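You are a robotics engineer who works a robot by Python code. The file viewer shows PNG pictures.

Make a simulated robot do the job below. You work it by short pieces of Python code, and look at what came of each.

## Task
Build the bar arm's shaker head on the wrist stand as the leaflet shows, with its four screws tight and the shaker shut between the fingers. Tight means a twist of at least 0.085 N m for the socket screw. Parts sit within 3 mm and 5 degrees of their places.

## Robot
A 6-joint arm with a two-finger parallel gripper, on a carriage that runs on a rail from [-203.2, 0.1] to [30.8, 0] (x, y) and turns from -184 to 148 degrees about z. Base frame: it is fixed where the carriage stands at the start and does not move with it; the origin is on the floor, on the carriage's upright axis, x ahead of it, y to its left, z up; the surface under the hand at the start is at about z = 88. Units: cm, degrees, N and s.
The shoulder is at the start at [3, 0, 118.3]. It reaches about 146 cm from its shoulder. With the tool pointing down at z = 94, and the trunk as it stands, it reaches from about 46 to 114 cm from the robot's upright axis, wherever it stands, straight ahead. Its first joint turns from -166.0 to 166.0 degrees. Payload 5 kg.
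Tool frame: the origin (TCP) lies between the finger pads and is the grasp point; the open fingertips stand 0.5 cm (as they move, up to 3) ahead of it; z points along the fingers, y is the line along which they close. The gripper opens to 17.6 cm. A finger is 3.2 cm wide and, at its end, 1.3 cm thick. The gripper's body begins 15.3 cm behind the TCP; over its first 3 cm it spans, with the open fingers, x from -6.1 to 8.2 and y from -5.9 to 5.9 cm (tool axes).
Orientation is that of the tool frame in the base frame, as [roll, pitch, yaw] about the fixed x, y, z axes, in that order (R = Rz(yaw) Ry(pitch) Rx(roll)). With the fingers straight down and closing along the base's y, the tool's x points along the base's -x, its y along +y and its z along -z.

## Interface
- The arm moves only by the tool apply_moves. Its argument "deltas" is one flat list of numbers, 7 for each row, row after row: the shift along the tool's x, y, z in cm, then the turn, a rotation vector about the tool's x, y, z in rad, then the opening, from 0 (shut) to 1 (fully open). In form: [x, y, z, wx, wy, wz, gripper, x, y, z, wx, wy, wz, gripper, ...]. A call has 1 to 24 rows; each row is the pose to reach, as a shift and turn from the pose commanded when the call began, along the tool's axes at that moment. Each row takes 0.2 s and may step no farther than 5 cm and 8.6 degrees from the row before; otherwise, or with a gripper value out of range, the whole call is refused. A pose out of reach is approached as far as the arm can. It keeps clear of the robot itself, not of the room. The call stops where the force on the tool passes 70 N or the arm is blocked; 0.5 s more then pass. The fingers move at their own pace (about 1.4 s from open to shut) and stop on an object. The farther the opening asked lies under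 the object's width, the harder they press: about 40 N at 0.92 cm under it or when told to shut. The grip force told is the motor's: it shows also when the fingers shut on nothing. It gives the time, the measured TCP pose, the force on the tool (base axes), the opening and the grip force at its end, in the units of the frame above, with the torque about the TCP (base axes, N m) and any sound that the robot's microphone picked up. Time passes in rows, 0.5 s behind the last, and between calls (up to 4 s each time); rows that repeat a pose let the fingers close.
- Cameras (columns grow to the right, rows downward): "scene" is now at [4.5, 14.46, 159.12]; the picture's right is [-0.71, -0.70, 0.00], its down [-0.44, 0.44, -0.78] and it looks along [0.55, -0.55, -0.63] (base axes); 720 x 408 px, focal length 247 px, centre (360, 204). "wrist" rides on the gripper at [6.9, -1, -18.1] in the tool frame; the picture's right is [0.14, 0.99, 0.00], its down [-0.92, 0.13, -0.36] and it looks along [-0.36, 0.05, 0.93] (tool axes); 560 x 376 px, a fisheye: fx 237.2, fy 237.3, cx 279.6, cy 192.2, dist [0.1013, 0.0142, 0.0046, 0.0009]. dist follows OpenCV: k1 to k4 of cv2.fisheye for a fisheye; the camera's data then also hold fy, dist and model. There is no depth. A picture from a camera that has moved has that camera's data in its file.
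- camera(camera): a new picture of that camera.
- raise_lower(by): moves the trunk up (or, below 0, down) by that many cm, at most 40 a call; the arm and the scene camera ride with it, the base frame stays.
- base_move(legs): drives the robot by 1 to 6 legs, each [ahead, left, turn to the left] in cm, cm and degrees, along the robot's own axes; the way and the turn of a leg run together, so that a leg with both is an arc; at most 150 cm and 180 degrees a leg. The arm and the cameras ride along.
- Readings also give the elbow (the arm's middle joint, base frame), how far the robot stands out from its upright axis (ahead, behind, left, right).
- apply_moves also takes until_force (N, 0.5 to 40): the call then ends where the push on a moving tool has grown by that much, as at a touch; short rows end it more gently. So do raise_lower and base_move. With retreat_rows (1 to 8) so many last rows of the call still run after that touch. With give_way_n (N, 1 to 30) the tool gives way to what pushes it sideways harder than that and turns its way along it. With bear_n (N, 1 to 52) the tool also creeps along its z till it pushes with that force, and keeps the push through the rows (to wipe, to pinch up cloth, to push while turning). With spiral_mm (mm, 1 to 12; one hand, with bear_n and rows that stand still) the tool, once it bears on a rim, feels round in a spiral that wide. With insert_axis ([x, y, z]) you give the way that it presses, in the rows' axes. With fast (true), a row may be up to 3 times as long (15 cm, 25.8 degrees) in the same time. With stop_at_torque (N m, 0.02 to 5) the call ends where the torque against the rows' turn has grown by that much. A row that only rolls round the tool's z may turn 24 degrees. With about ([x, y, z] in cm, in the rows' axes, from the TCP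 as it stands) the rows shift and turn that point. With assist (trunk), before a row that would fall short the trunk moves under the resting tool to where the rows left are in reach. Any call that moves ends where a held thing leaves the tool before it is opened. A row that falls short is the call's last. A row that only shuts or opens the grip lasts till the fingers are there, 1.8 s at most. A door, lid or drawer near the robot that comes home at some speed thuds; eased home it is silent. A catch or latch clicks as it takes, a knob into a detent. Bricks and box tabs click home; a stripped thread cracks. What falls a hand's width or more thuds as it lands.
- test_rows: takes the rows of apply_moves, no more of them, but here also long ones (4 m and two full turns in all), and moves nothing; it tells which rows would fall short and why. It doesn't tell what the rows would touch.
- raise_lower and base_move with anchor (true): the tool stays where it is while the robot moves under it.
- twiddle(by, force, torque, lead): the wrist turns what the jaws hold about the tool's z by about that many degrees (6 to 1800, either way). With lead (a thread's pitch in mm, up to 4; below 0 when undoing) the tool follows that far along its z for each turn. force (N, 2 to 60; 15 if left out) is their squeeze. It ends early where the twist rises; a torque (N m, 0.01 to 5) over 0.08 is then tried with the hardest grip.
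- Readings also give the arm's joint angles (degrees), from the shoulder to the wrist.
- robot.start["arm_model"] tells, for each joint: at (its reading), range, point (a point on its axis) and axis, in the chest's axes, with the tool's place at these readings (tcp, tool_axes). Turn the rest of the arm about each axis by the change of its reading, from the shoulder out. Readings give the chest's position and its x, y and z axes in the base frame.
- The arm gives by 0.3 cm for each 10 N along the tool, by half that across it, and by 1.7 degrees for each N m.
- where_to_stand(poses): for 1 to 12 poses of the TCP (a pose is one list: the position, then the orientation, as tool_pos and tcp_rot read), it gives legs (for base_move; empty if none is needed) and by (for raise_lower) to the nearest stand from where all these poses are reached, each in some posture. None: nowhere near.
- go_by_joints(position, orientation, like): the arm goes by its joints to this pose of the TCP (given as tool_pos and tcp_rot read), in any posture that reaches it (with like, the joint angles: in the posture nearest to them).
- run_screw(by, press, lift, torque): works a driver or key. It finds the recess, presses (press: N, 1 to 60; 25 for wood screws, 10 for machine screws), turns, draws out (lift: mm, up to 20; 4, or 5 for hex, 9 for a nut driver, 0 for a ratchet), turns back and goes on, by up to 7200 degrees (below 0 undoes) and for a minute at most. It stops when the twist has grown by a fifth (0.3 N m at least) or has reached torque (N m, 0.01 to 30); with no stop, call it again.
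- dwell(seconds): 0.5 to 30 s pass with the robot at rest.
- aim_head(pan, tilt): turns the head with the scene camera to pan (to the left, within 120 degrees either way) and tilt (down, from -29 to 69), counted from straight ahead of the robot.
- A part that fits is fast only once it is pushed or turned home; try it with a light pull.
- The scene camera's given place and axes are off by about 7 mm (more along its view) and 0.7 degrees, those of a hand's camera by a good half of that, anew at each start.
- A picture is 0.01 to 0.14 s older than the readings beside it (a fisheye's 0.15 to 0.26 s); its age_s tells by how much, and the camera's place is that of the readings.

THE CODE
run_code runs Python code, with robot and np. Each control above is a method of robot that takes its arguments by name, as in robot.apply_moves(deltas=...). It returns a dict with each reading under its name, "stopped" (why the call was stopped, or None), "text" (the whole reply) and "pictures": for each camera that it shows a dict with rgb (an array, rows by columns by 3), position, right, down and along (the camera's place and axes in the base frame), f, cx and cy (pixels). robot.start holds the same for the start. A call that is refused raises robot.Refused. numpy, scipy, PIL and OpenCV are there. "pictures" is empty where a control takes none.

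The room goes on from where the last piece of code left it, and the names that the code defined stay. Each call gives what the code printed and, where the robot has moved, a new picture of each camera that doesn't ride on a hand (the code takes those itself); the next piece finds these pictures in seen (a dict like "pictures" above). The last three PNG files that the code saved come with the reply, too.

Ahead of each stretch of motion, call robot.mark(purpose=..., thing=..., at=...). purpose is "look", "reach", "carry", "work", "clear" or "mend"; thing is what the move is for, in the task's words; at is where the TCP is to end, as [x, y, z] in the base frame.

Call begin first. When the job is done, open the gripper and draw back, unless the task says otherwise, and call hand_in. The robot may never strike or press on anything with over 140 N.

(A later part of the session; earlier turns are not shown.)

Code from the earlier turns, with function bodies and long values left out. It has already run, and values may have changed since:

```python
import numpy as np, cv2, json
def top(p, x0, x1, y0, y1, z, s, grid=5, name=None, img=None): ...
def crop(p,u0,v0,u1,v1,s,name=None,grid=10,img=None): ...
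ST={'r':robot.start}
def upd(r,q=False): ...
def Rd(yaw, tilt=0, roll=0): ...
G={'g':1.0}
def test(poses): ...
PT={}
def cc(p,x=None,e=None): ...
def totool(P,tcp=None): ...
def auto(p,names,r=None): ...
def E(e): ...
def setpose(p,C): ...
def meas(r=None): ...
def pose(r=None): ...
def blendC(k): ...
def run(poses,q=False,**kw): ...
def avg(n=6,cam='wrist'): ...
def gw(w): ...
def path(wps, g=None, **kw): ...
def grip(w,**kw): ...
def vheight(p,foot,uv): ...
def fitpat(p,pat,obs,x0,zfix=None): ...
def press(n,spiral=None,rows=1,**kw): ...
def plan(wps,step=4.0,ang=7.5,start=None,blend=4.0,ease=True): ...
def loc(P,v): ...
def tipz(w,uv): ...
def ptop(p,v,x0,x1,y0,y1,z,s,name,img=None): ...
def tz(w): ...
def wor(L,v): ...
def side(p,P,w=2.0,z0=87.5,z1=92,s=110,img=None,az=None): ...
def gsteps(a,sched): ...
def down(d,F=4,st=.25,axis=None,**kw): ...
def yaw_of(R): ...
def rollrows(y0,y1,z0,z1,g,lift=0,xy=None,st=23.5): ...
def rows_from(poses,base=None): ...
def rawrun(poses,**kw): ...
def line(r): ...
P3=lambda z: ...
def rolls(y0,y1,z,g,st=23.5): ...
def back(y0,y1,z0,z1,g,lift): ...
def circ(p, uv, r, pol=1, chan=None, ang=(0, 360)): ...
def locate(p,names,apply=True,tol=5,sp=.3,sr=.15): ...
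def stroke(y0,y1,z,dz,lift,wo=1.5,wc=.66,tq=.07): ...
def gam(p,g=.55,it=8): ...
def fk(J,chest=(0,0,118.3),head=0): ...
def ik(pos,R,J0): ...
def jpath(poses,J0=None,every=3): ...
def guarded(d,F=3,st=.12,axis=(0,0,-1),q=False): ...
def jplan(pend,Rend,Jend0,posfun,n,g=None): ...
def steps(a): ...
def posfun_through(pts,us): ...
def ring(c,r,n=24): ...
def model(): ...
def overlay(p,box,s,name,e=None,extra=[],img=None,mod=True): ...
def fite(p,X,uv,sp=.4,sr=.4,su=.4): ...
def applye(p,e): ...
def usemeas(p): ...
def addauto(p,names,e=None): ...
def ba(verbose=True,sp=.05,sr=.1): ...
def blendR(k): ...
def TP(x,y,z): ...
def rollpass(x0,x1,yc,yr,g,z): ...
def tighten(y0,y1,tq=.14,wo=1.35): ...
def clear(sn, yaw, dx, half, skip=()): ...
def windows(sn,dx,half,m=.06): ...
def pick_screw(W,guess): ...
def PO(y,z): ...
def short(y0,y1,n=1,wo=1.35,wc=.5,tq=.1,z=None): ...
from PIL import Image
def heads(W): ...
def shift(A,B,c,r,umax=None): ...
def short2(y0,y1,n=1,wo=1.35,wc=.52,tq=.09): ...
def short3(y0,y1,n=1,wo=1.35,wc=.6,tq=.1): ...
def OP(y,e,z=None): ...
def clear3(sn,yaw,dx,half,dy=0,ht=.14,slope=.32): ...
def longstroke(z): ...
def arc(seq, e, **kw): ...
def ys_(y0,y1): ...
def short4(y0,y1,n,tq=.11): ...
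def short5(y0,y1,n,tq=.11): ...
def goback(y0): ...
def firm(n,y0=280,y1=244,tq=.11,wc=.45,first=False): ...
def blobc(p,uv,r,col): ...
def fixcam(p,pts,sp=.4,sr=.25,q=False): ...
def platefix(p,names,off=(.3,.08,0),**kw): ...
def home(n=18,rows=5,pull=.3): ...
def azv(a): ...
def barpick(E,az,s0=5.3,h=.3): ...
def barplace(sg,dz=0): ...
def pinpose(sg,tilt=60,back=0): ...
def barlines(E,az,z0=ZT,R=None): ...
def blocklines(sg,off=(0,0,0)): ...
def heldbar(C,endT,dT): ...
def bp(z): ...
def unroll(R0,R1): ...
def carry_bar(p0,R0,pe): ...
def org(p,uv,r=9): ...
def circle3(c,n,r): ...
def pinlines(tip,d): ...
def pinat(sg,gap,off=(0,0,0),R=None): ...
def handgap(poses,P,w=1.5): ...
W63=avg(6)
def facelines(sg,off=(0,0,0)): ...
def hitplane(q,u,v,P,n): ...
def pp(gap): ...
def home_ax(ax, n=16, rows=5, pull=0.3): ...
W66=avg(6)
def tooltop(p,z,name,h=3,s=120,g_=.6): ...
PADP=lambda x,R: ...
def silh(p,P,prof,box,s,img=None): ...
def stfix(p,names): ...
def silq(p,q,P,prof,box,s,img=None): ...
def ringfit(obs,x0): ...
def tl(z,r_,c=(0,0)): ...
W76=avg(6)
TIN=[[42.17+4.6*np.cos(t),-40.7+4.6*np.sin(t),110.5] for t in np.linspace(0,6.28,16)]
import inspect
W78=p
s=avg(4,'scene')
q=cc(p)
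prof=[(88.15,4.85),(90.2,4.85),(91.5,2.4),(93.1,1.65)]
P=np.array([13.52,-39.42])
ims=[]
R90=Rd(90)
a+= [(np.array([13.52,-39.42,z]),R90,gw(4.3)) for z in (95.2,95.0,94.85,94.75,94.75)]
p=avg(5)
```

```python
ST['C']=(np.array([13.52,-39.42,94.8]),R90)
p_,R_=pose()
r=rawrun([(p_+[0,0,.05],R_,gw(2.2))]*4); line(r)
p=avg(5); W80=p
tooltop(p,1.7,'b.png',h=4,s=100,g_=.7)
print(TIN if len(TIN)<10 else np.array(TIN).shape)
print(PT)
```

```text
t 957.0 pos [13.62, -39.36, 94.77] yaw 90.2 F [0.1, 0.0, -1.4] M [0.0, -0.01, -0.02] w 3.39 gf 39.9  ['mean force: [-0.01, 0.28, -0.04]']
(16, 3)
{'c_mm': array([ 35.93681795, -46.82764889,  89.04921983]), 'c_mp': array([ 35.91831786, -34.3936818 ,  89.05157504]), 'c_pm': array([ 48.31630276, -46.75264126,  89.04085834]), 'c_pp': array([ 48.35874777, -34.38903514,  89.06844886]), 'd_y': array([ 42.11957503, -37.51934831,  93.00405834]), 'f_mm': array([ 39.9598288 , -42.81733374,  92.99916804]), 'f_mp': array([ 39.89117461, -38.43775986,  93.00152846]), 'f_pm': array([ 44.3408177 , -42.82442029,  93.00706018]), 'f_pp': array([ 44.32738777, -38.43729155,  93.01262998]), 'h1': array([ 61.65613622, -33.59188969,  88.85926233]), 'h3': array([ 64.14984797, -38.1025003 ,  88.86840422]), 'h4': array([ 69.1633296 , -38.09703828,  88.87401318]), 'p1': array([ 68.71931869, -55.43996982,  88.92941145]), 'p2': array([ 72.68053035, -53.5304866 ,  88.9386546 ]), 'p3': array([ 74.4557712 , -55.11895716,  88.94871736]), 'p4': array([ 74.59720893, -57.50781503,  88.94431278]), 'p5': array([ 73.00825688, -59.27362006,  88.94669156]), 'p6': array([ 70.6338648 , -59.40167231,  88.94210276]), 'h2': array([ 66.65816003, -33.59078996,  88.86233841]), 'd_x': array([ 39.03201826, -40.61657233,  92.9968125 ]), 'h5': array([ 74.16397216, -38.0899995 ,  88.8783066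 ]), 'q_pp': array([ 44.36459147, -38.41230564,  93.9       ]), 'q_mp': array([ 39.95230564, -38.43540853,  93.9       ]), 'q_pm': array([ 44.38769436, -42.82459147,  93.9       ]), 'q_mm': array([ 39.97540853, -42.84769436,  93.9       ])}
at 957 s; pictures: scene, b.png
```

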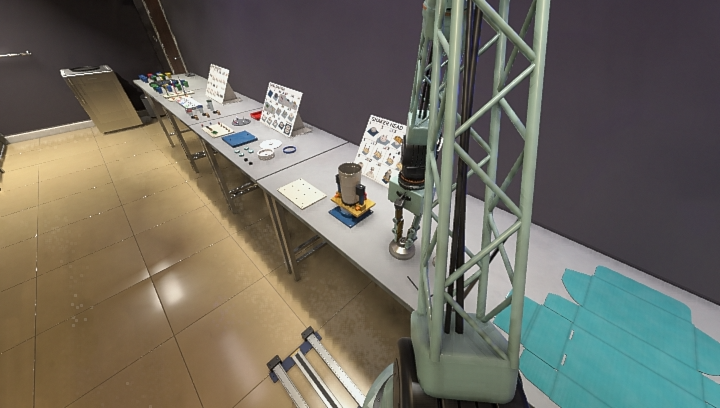

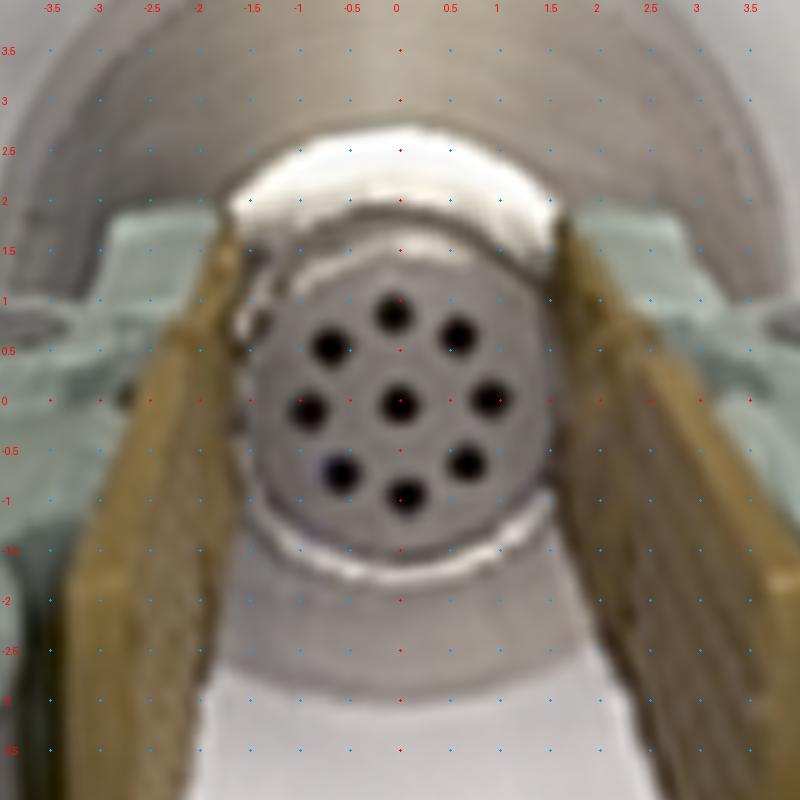

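```python
robot.mark(purpose="carry",thing="strainer",at=[42.17,-40.8,115.5])
wps=[(np.array([13.6,-39.42,99.5]),R90),(np.array([21.5,-39.95,114.5]),R90),(np.array([27.5,-40.4,118.9]),R90),(np.array([32.5,-40.8,118.9]),R90)]
a=path(wps,step=2.6,blend=3)
print(len(a)); 
for x,_,_ in a: print(np.round(x,1),end=' ')
print()
print(test(a+path([(np.array([42.17,-40.8,118.9]),R90)],step=4)[-1:]+[(np.array([42.17,-40.8,112]),R90,G['g'])]))
```

```text
16
[ 13.5 -39.4  96.1] [ 13.7 -39.4  98.7] [ 14.4 -39.5 101.1] [ 15.6 -39.6 103.4] [ 16.8 -39.6 105.6] [ 18.  -39.7 107.9] [ 19.2 -39.8 110.2] [ 20.4 -39.9 112.5] [ 21.9 -40.  114.5] [ 23.8 -40.1 116.2] [ 25.9 -40.3 117.7] [ 28.1 -40.5 118.7] [ 30.6 -40.7 118.9] [ 32.  -40.8 118.9] [ 32.4 -40.8 118.9] [ 32.5 -40.8 118.9] 
every row is in reach
{'stopped': None, 'text': 'every row is in reach', 'every row is in reach': '', 'pictures': {}}
at 957 s; pictures: scene
```

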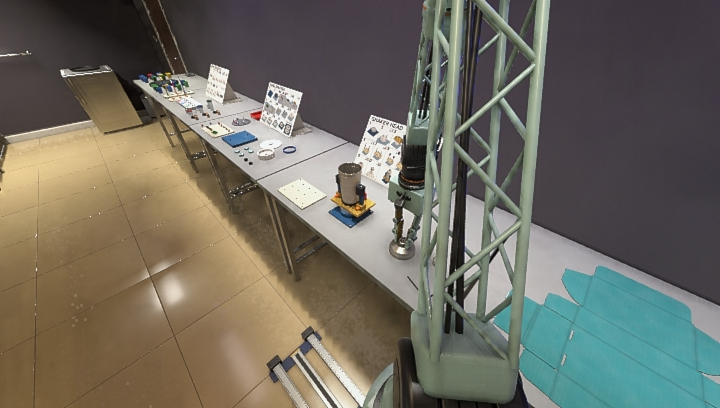

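```python
r=run(a)
r=upd(robot.dwell(seconds=.5),q=True); line(r)
p=avg(6); W81=p
Image.fromarray(gam(p,.7)).resize((1120,752),Image.LANCZOS).save('a.png')
tooltop(p,1.7,'b.png',h=4,s=100,g_=.7)
s=avg(6,'scene'); S81=s; crop(s,300,110,460,240,6,'c.png')
```

```text
t 960.4 pos [32.54, -40.68, 119.0] rot [179.9, 0.0, 90.2] F [0.4, 0.6, -0.6] M [-0.01, 0.01, 0.01] w 3.39 gf 40.0 J [37.7, 20.3, 0.0, 107.8, 0.1, 51.9, 52.0] stop: None
  > joints allow a turn about the tool's z of: [120.0, -220.0]
   M-C [0.04 0.12 0.1 ] [ 0.  -0.1  0.2]
t 960.9 pos [32.51, -40.68, 118.99] yaw 90.2 F [-0.4, -0.6, -1.4] M [0.01, -0.02, 0.0] w 3.39 gf 40.0  ['mean force: [0.23, 0.09, -0.3]']
at 961 s; pictures: scene, a.png, b.png, c.png
```

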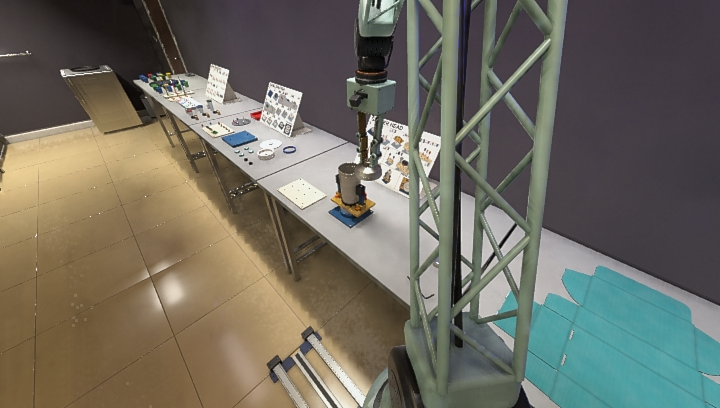

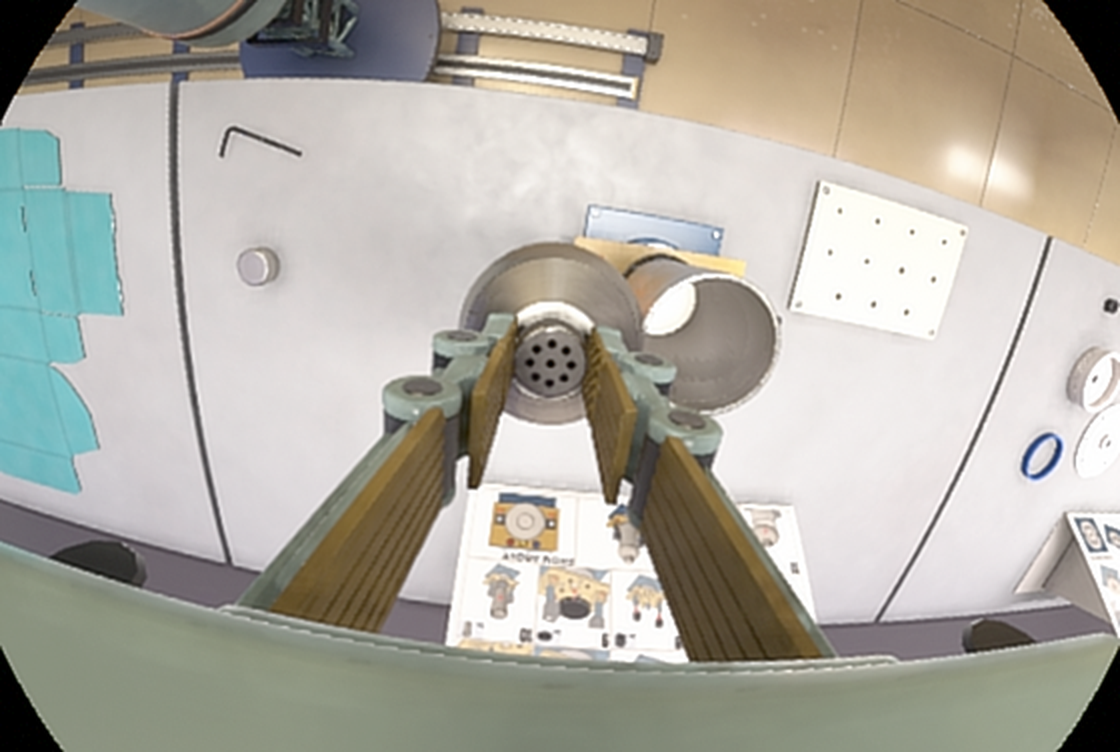

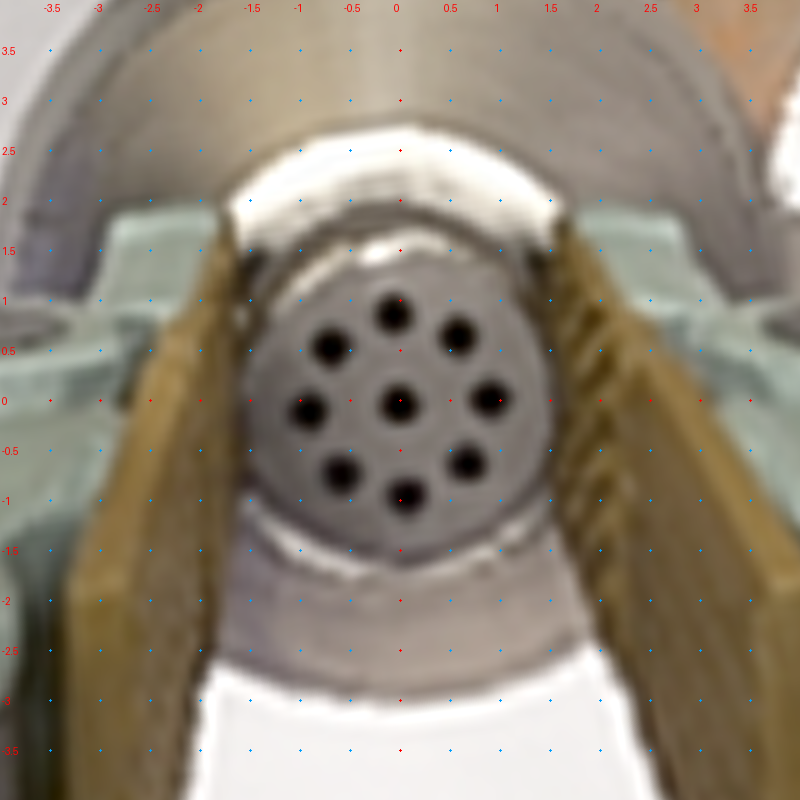

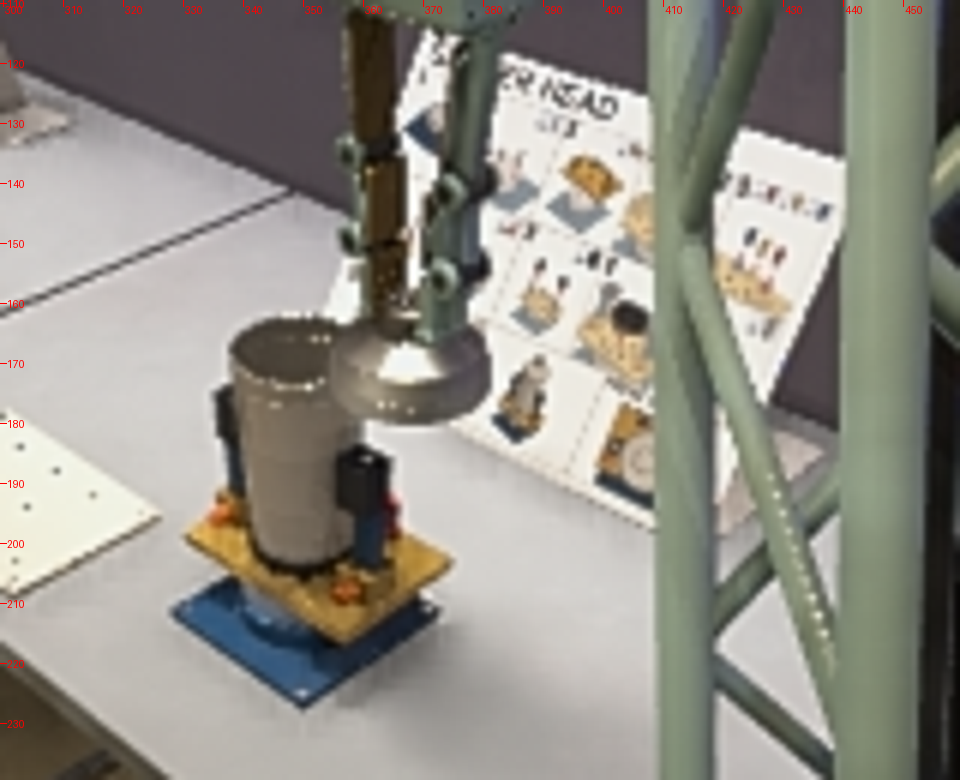

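```python
p=W81;q=cc(p)
try:
    qf=stfix(p,['c_mp','c_pp','h1','h2','h3','h4','h5']); print(type(qf))
except Exception as e: print(e)
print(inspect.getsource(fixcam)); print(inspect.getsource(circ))
top(q,36,49,-47,-34.5,110.35,70,grid=1,name='a.png',img=gam(p,.9))
top(cc(W76),36,49,-47,-34.5,110.35,70,grid=1,name='b.png',img=gam(W76,.9))
print(W76['position'],W81['position'])
```

```text
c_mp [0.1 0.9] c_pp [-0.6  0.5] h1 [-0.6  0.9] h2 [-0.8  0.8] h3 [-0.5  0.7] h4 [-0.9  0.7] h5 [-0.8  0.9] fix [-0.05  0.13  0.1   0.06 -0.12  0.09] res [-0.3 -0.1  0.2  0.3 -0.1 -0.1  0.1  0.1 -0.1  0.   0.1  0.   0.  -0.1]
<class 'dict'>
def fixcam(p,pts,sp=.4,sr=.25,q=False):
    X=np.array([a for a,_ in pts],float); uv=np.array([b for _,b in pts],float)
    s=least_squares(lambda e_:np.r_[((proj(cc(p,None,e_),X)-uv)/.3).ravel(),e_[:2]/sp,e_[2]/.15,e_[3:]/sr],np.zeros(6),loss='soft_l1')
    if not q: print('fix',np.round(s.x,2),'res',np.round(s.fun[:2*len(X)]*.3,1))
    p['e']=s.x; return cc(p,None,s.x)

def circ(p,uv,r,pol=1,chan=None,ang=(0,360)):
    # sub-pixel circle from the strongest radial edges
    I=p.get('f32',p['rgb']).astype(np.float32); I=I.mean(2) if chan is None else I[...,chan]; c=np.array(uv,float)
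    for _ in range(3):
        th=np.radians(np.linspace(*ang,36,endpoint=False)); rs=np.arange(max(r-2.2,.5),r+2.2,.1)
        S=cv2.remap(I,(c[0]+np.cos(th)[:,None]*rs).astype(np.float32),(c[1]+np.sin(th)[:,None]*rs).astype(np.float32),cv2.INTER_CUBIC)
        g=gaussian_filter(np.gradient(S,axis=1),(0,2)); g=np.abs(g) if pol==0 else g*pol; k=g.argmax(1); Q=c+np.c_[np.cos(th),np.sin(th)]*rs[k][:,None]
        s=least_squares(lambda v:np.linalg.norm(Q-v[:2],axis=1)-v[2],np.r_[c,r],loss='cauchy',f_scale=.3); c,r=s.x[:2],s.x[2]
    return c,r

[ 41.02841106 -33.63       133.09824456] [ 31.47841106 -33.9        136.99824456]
at 961 s; pictures: a.png, b.png
```

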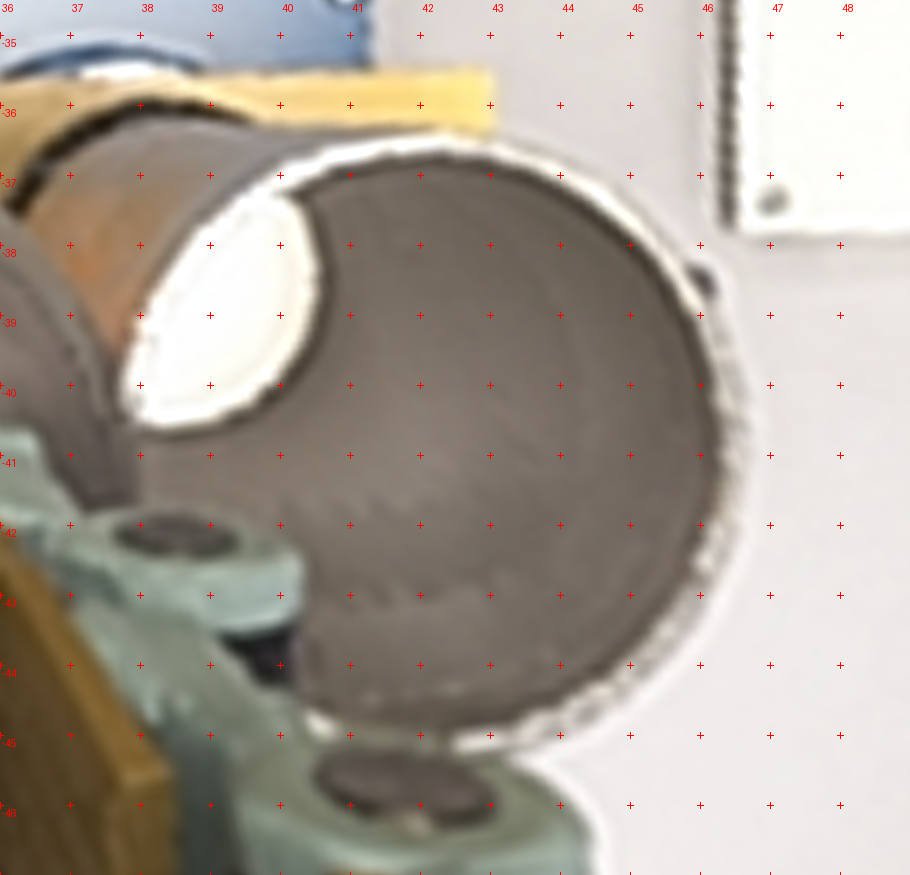

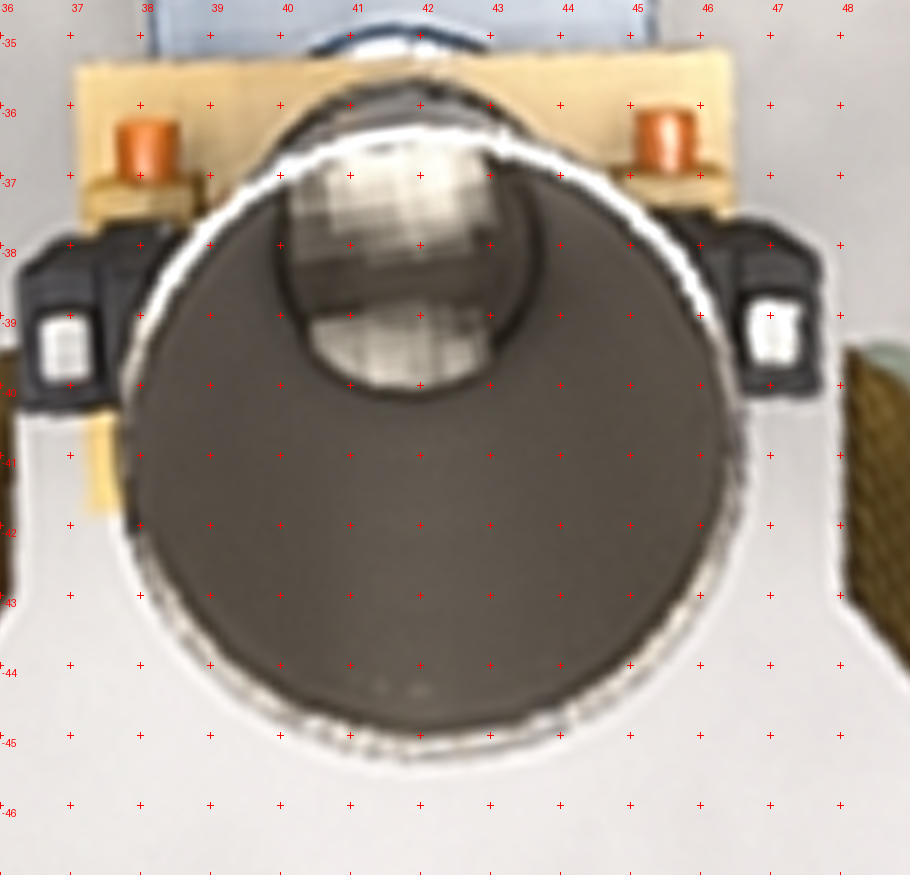

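```python
a=path([(np.array([39.5,-40.8,118.9]),R90),(np.array([42.14,-40.8,118.1]),R90)],step=2.2,blend=1.5)
r=run(a)
r=upd(robot.dwell(seconds=.5),q=True); line(r)
p=avg(6); W82=p
Image.fromarray(gam(p,.7)).resize((1120,752),Image.LANCZOS).save('a.png')
qf=stfix(p,['c_mp','c_pp','h1','h2','h3','h4','h5'])
s=avg(8,'scene'); S82=s; crop(s,315,130,395,210,11,'c.png')
```

```text
t 962.8 pos [42.11, -40.75, 118.18] rot [179.8, 0.0, 90.2] F [-0.9, 1.0, -1.5] M [0.0, -0.04, 0.02] w 3.39 gf 38.9 J [33.1, 26.5, 0.0, 98.0, 0.1, 55.3, 56.5] stop: None
  > joints allow a turn about the tool's z of: [110.0, -230.0]
   M-C [-0.03  0.05  0.08] [ 0.  -0.2  0.2]
t 963.3 pos [42.13, -40.74, 118.17] yaw 90.2 F [-0.2, -0.3, 0.0] M [0.01, 0.0, 0.02] w 3.39 gf 39.4  ['mean force: [0.05, -0.12, -0.72]']
c_mp [-0.6  0.4] c_pp [-1.5  0.7] h1 [-0.6  1. ] h2 [-0.7  0.9] h3 [-0.6  0.9] h4 [-0.7  0.8] h5 [-0.8  1. ] fix [ 0.16  0.12 -0.02  0.03  0.03  0.17] res [-0.1  0.1  0.7 -0.  -0.1 -0.1  0.  -0.  -0.1 -0.1 -0.1  0.1  0.1 -0. ]
at 963 s; pictures: scene, a.png, c.png
```

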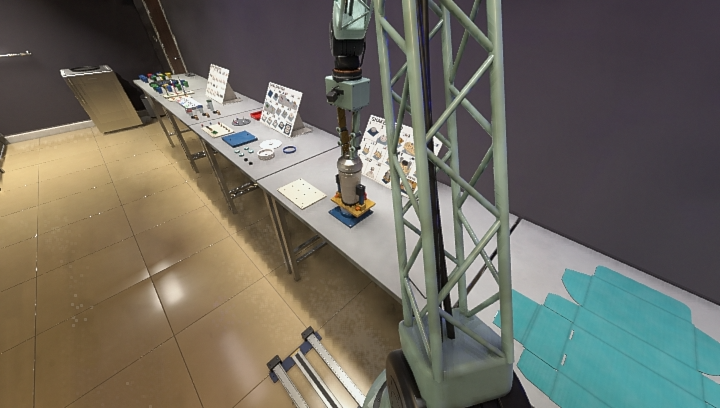

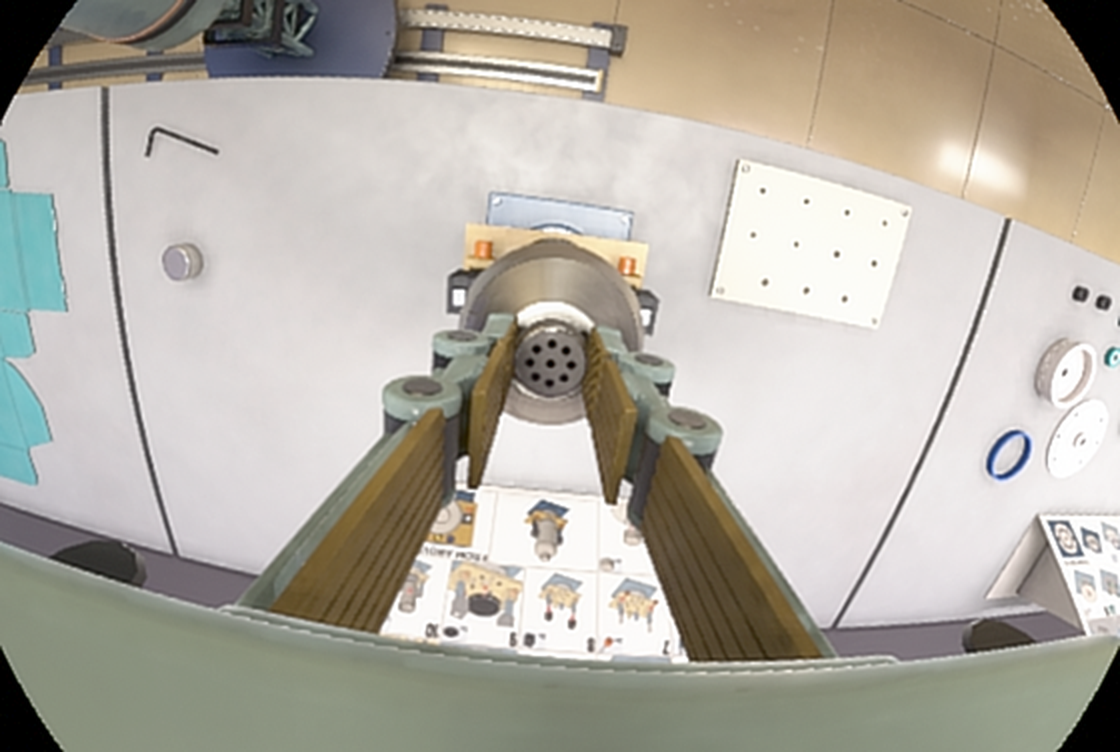

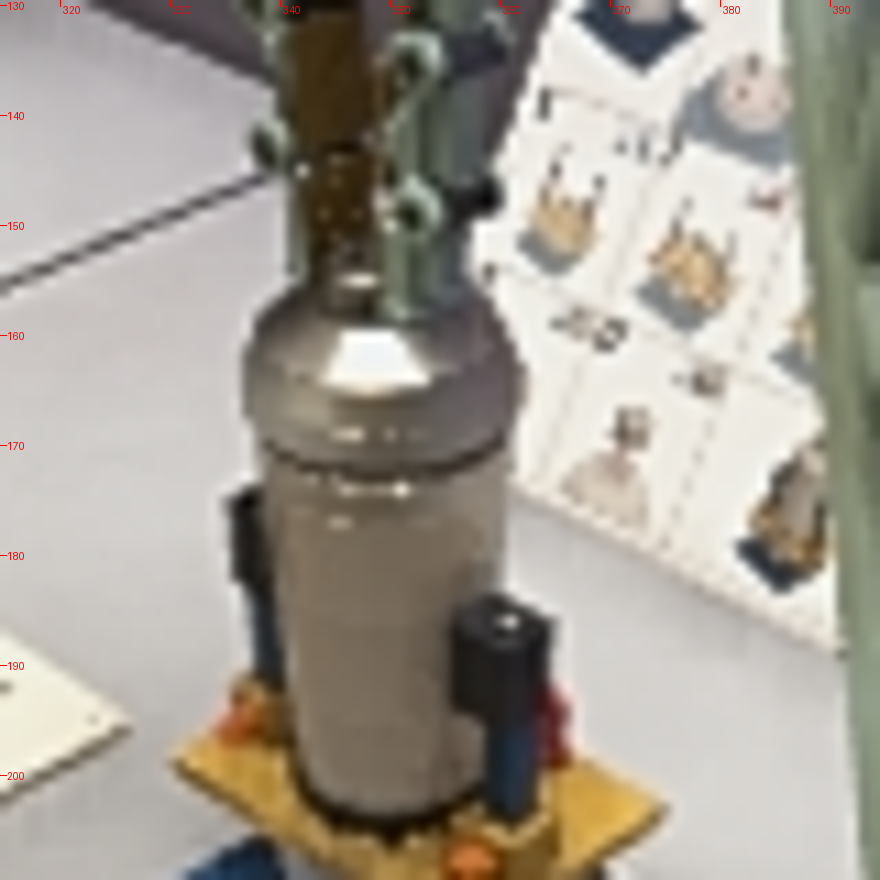

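```python
ims=[np.array(top(cc(W),34,50,-44,-34,105,60,grid=1,img=gam(W,1.0))) for W in (W76,W82)]
Image.fromarray(np.vstack(ims)).save('a.png')
```

```text
at 963 s; pictures: a.png
```

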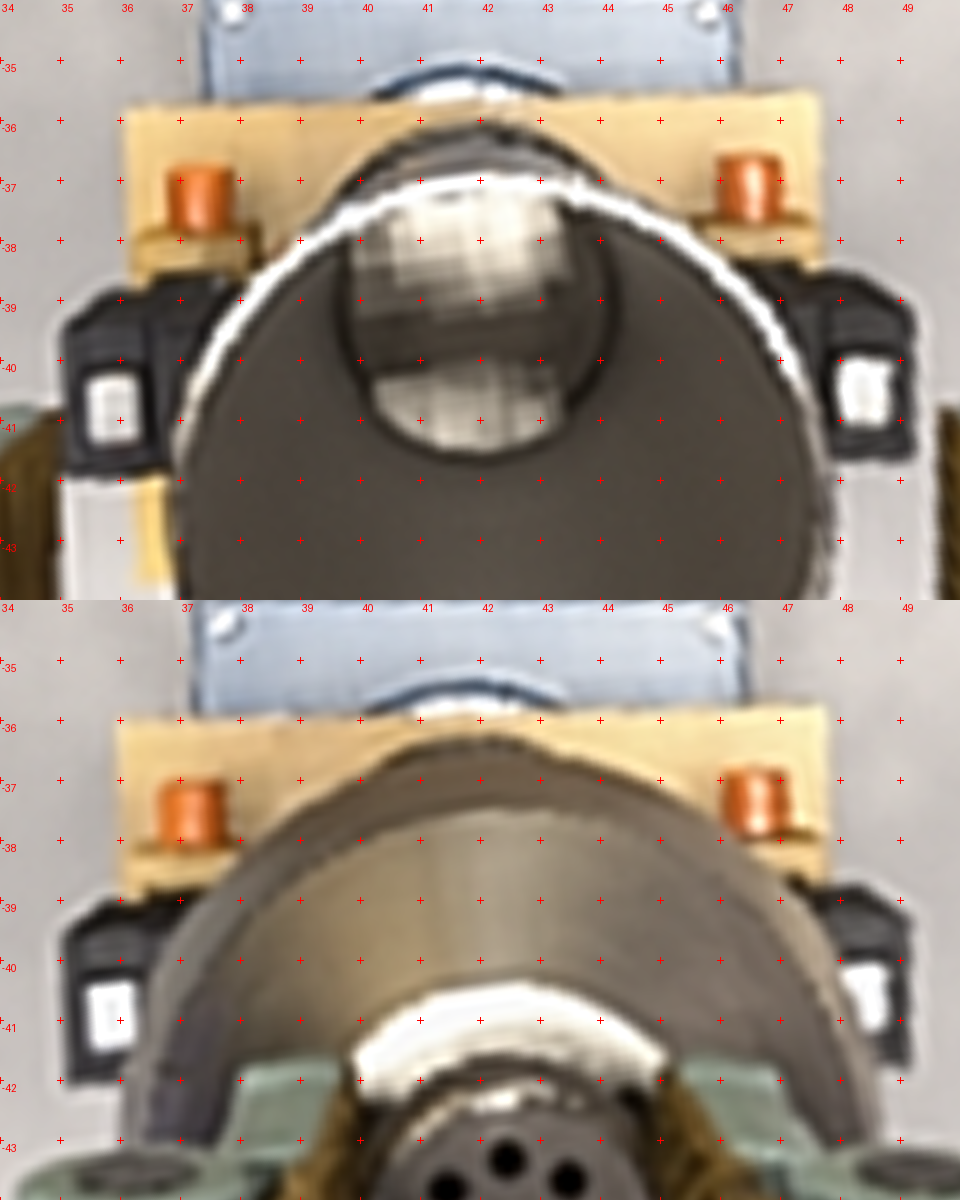

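```python
p_,R_=pose(); m0=meas()[0]
zs=np.arange(117.8,114.79,-.15)
r=rawrun([(np.array([42.06,-40.86,z]),R90,G['g']) for z in zs],until_force=4); line(r)
if r['stopped']: ST['C']=(np.array([42.06,-40.86,p_[2]+meas()[0][2]-m0[2]]),R90)
print(pose()[0])
robot.dwell(seconds=.5)
p=avg(6); W83=p
Image.fromarray(gam(p,.7)).resize((1120,752),Image.LANCZOS).save('a.png')
tooltop(p,1.7,'b.png',h=4,s=100,g_=.7)
s=avg(8,'scene'); S83=s; crop(s,315,130,395,210,11,'c.png')
```

```text
t 967.1 pos [42.07, -40.88, 115.88] yaw 90.2 F [-0.2, 1.4, -2.5] M [0.04, -0.03, 0.0] w 3.39 gf 39.6 stopped in row 16: the force on the tool changed by as much as was asked; the commanded pose now lies on the row's line, as far along as the tool got ['heard: snap']
[ 42.06 -40.86 115.81]
at 968 s; pictures: scene, a.png, b.png, c.png
```

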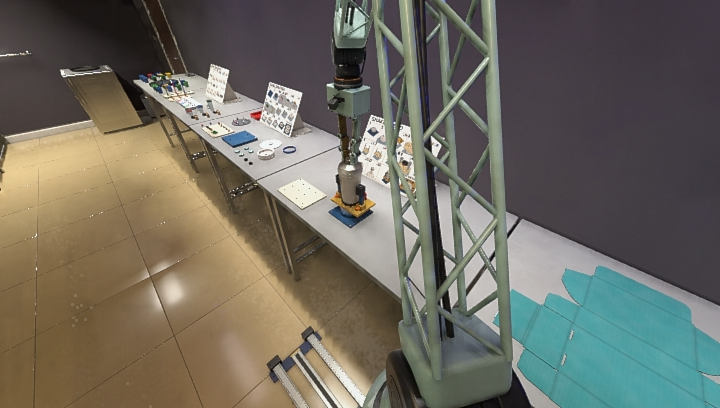

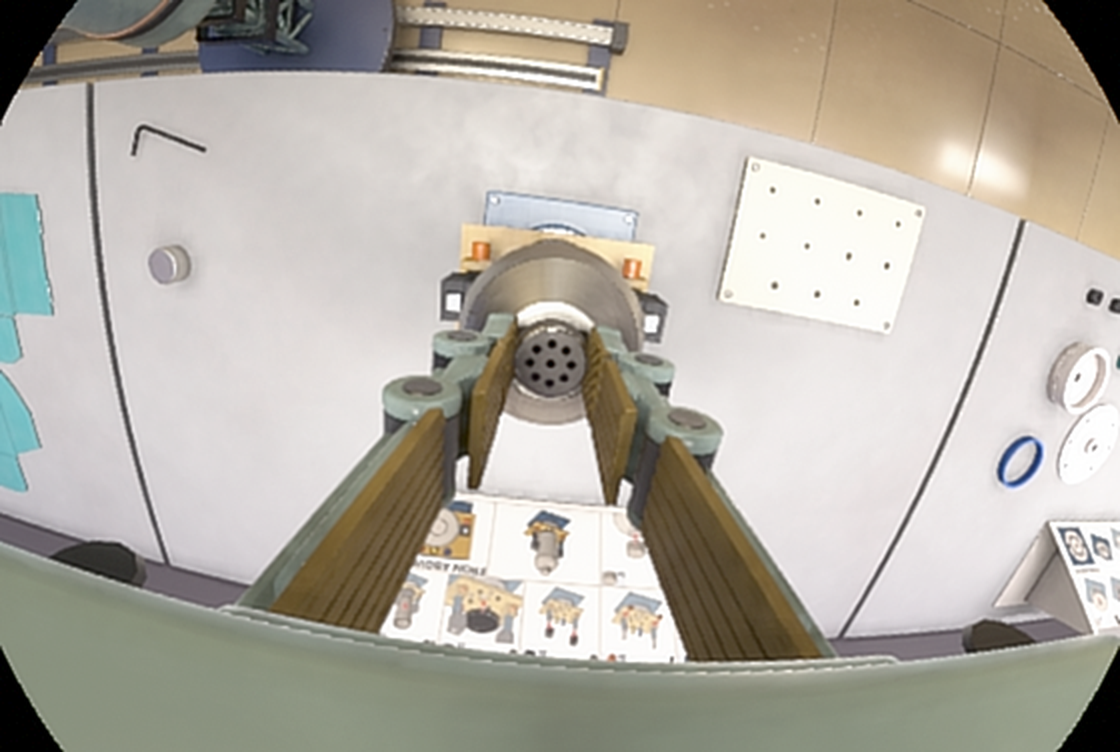

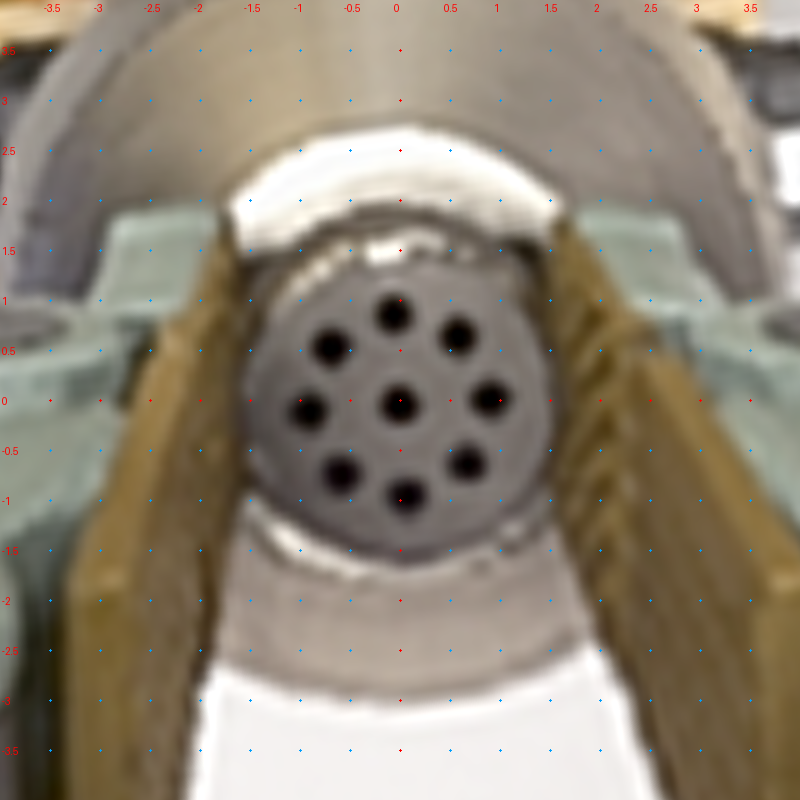

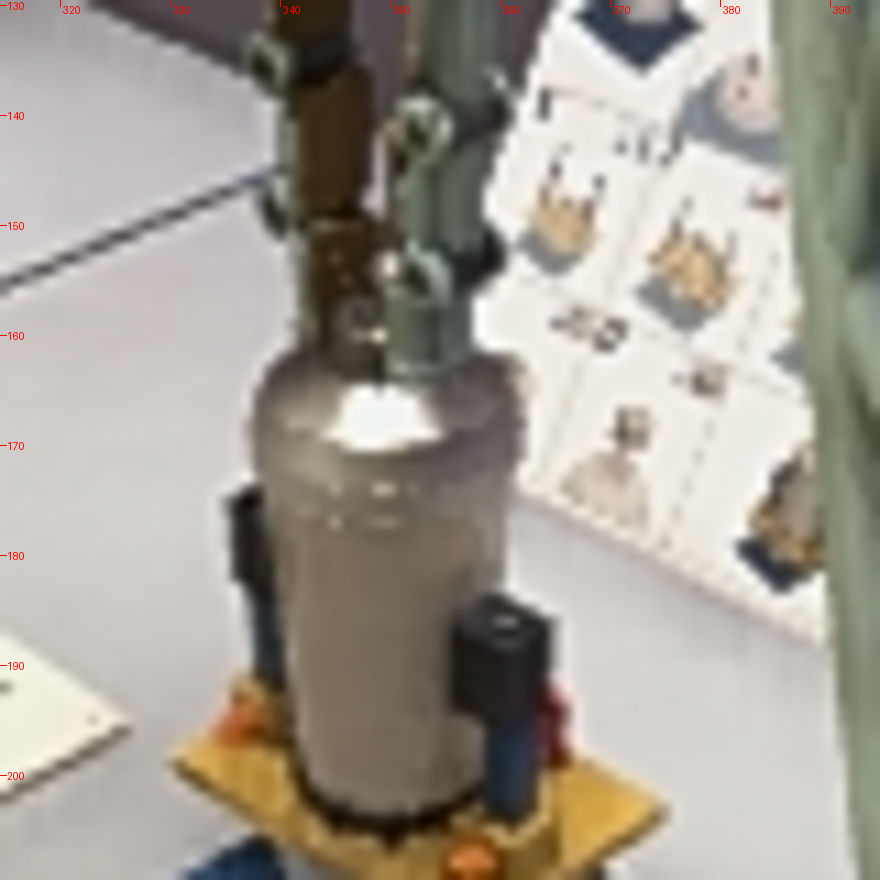

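```python
robot.mark(purpose="work",thing="strainer",at=[42.06,-40.86,115.7])
p_,R_=pose(); g_=G['g']; m0=meas()[0]
r=rawrun([(p_,R_,g_)]*7,bear_n=22); line(r); print(r['text'])
z=p_[2]+r['tool_pos'][2]-m0[2]; F=r['ft_force'][2]
ST['C']=(np.r_[p_[:2],z-.03*F-.1],R_); print(z,pose()[0])
p=avg(4); W84=p
tooltop(p,1.7,'b.png',h=4,s=100,g_=.7)
s=avg(8,'scene'); S84=s; crop(s,315,130,395,210,11,'c.png')
```

```text
t 969.1 pos [42.08, -40.89, 115.85] yaw 90.2 F [0.3, 1.0, 20.6] M [0.05, 0.06, 0.01] w 3.39 gf 39.5  ['mean force: [-0.27, 1.0, 17.52]']
time: 969.1
tool_pos: [42.08, -40.89, 115.85]
tcp_rot: [179.8, 0.0, 90.2]
ft_force: [0.3, 1.0, 20.6]
mean force: [-0.27, 1.0, 17.52]
moment: [0.05, 0.06, 0.01]
width: 3.39
gripper_force: 39.5
joint angles: [33.2, 27.6, 0.0, 99.3, 0.1, 52.9, 56.4]
elbow: [8.2, -18.74, 173.55]
joints allow a turn about the tool's z of: [110.0, -230.0]
trunk travel left (down, up): [-15.0, 20.0]
robot x, y, heading: [-23.06, 0.27, -0.2]
stands out: [76.9, 203.1, 35.4, 47.5]
chest position: [-23.19, 0.06, 118.32]
chest axes: [[1.0, -0.001, 0.0006], [0.001, 1.0, -0.0004], [-0.0006, 0.0004, 1.0]]
head pan, tilt: [-45.2, 38.7]
115.77999999999997 [ 42.06  -40.86  115.062]
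at 969 s; pictures: scene, b.png, c.png
```

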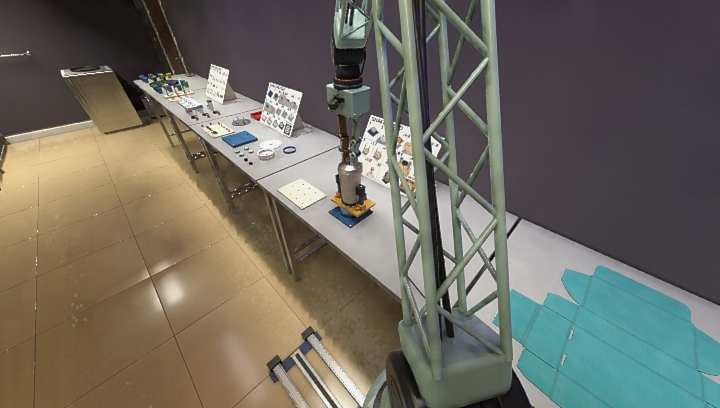

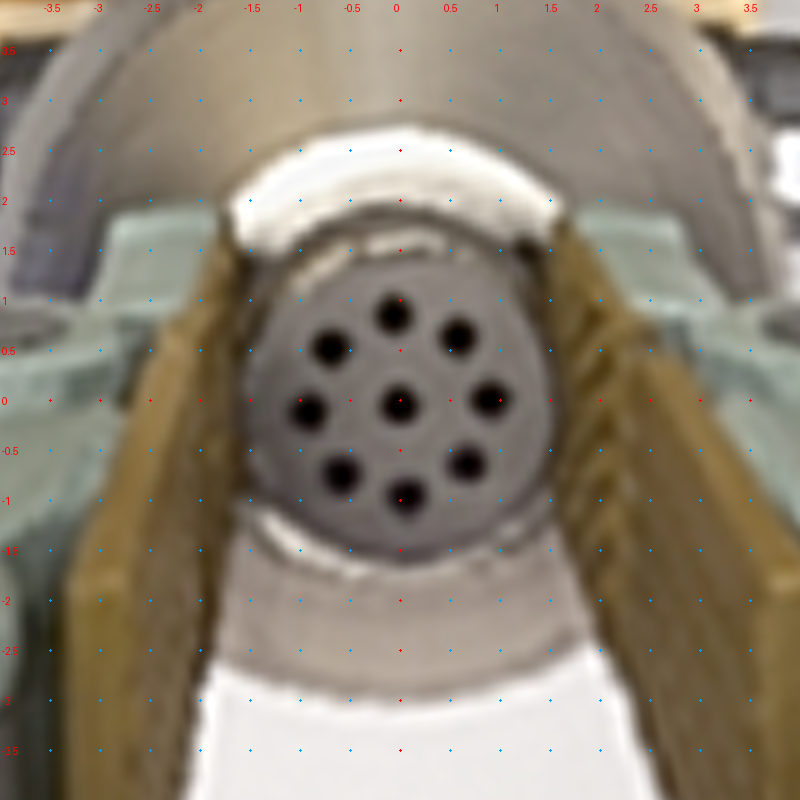

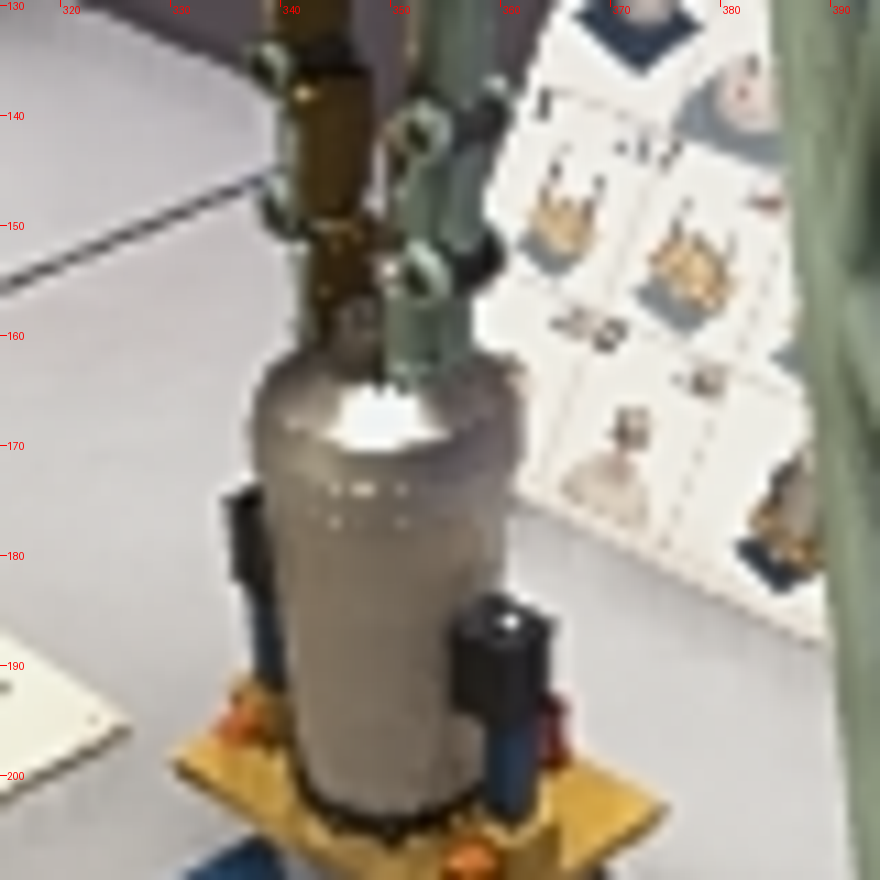

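```python
p_,R_=pose(); g_=G['g']; z=115.78
r=rawrun([(np.r_[p_[:2],z+.05],R_,g_)]+[(np.r_[p_[:2],z+.4],R_,g_)]*5); line(r)
s=avg(10,'scene'); S85=s; crop(s,315,130,395,210,11,'c.png')
for nm,c,rr in [('strainer',(349,167),7),('tin bottom',(349,201),5),('plate',(336,198),6),('tin mid',(345,186),4)]:
    try: print(nm,shift(S84,S85,c,rr))
    except Exception as e: print(nm,e)
```

```text
t 970.4 pos [42.11, -40.91, 115.91] yaw 90.2 F [0.2, 0.4, -2.2] M [-0.02, 0.03, 0.02] w 3.39 gf 39.2  ['mean force: [-0.07, 0.08, -2.15]']
strainer [-0.01 -0.13]
tin bottom [ 0.02 -0.01]
plate [-0.  0.]
tin mid [-0.01  0.61]
at 970 s; pictures: scene, c.png
```

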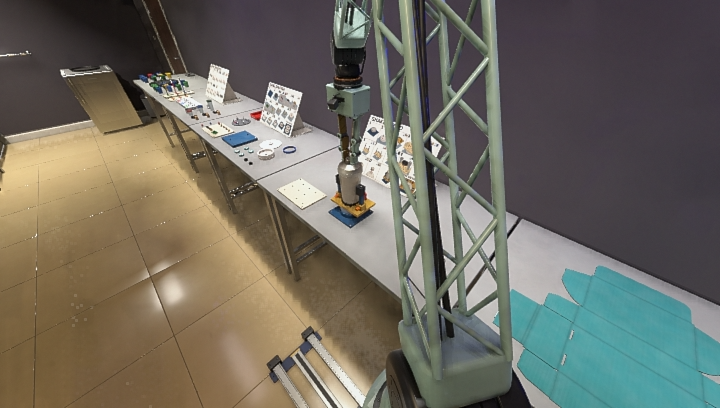

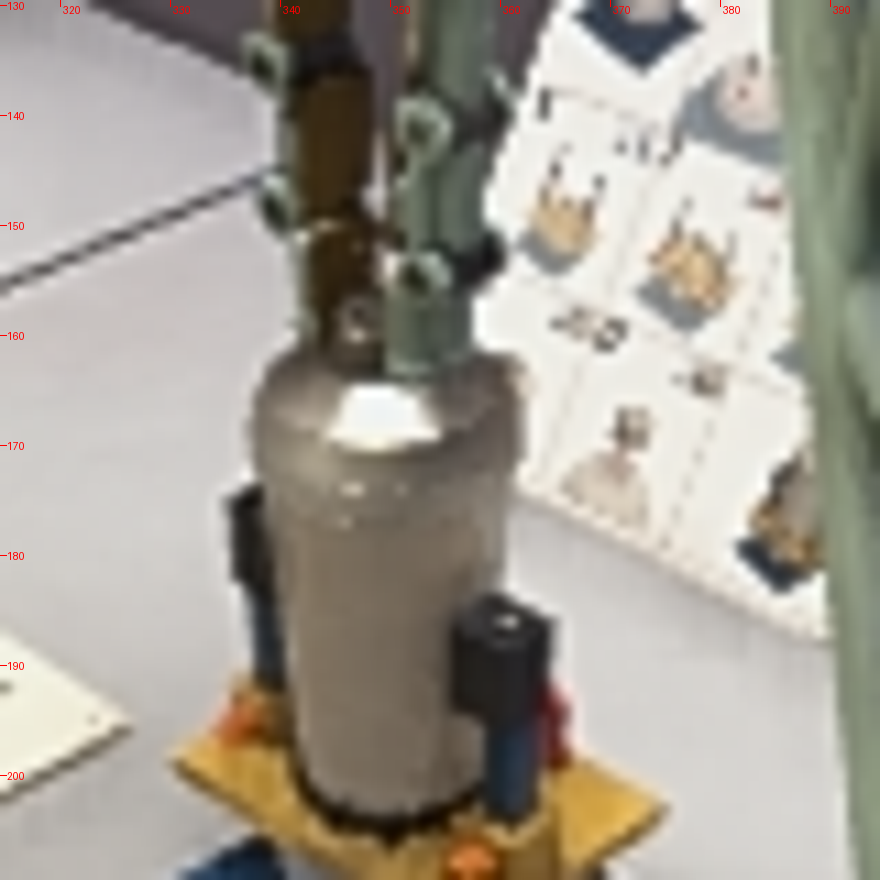

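```python
ST['C']=(np.array([42.06,-40.86,115.92]),R90)
ims=[np.array(top(cc(W),-3,4,-47,-40,90.25,65,grid=1,img=gam(W,1.0))) for W in (W78,W80,W81,W82)]
Image.fromarray(np.vstack([np.hstack(ims[:2]),np.hstack(ims[2:])])).save('a.png')
ims=[side(W,(0.4,-43.4),3.5,86.5,92,90,img=gam(W,1.)) for W in (W63,W66)]
Image.fromarray(np.hstack(ims)).save('b.png')
```

```text
elev 16
elev 20
at 970 s; pictures: a.png, b.png
```

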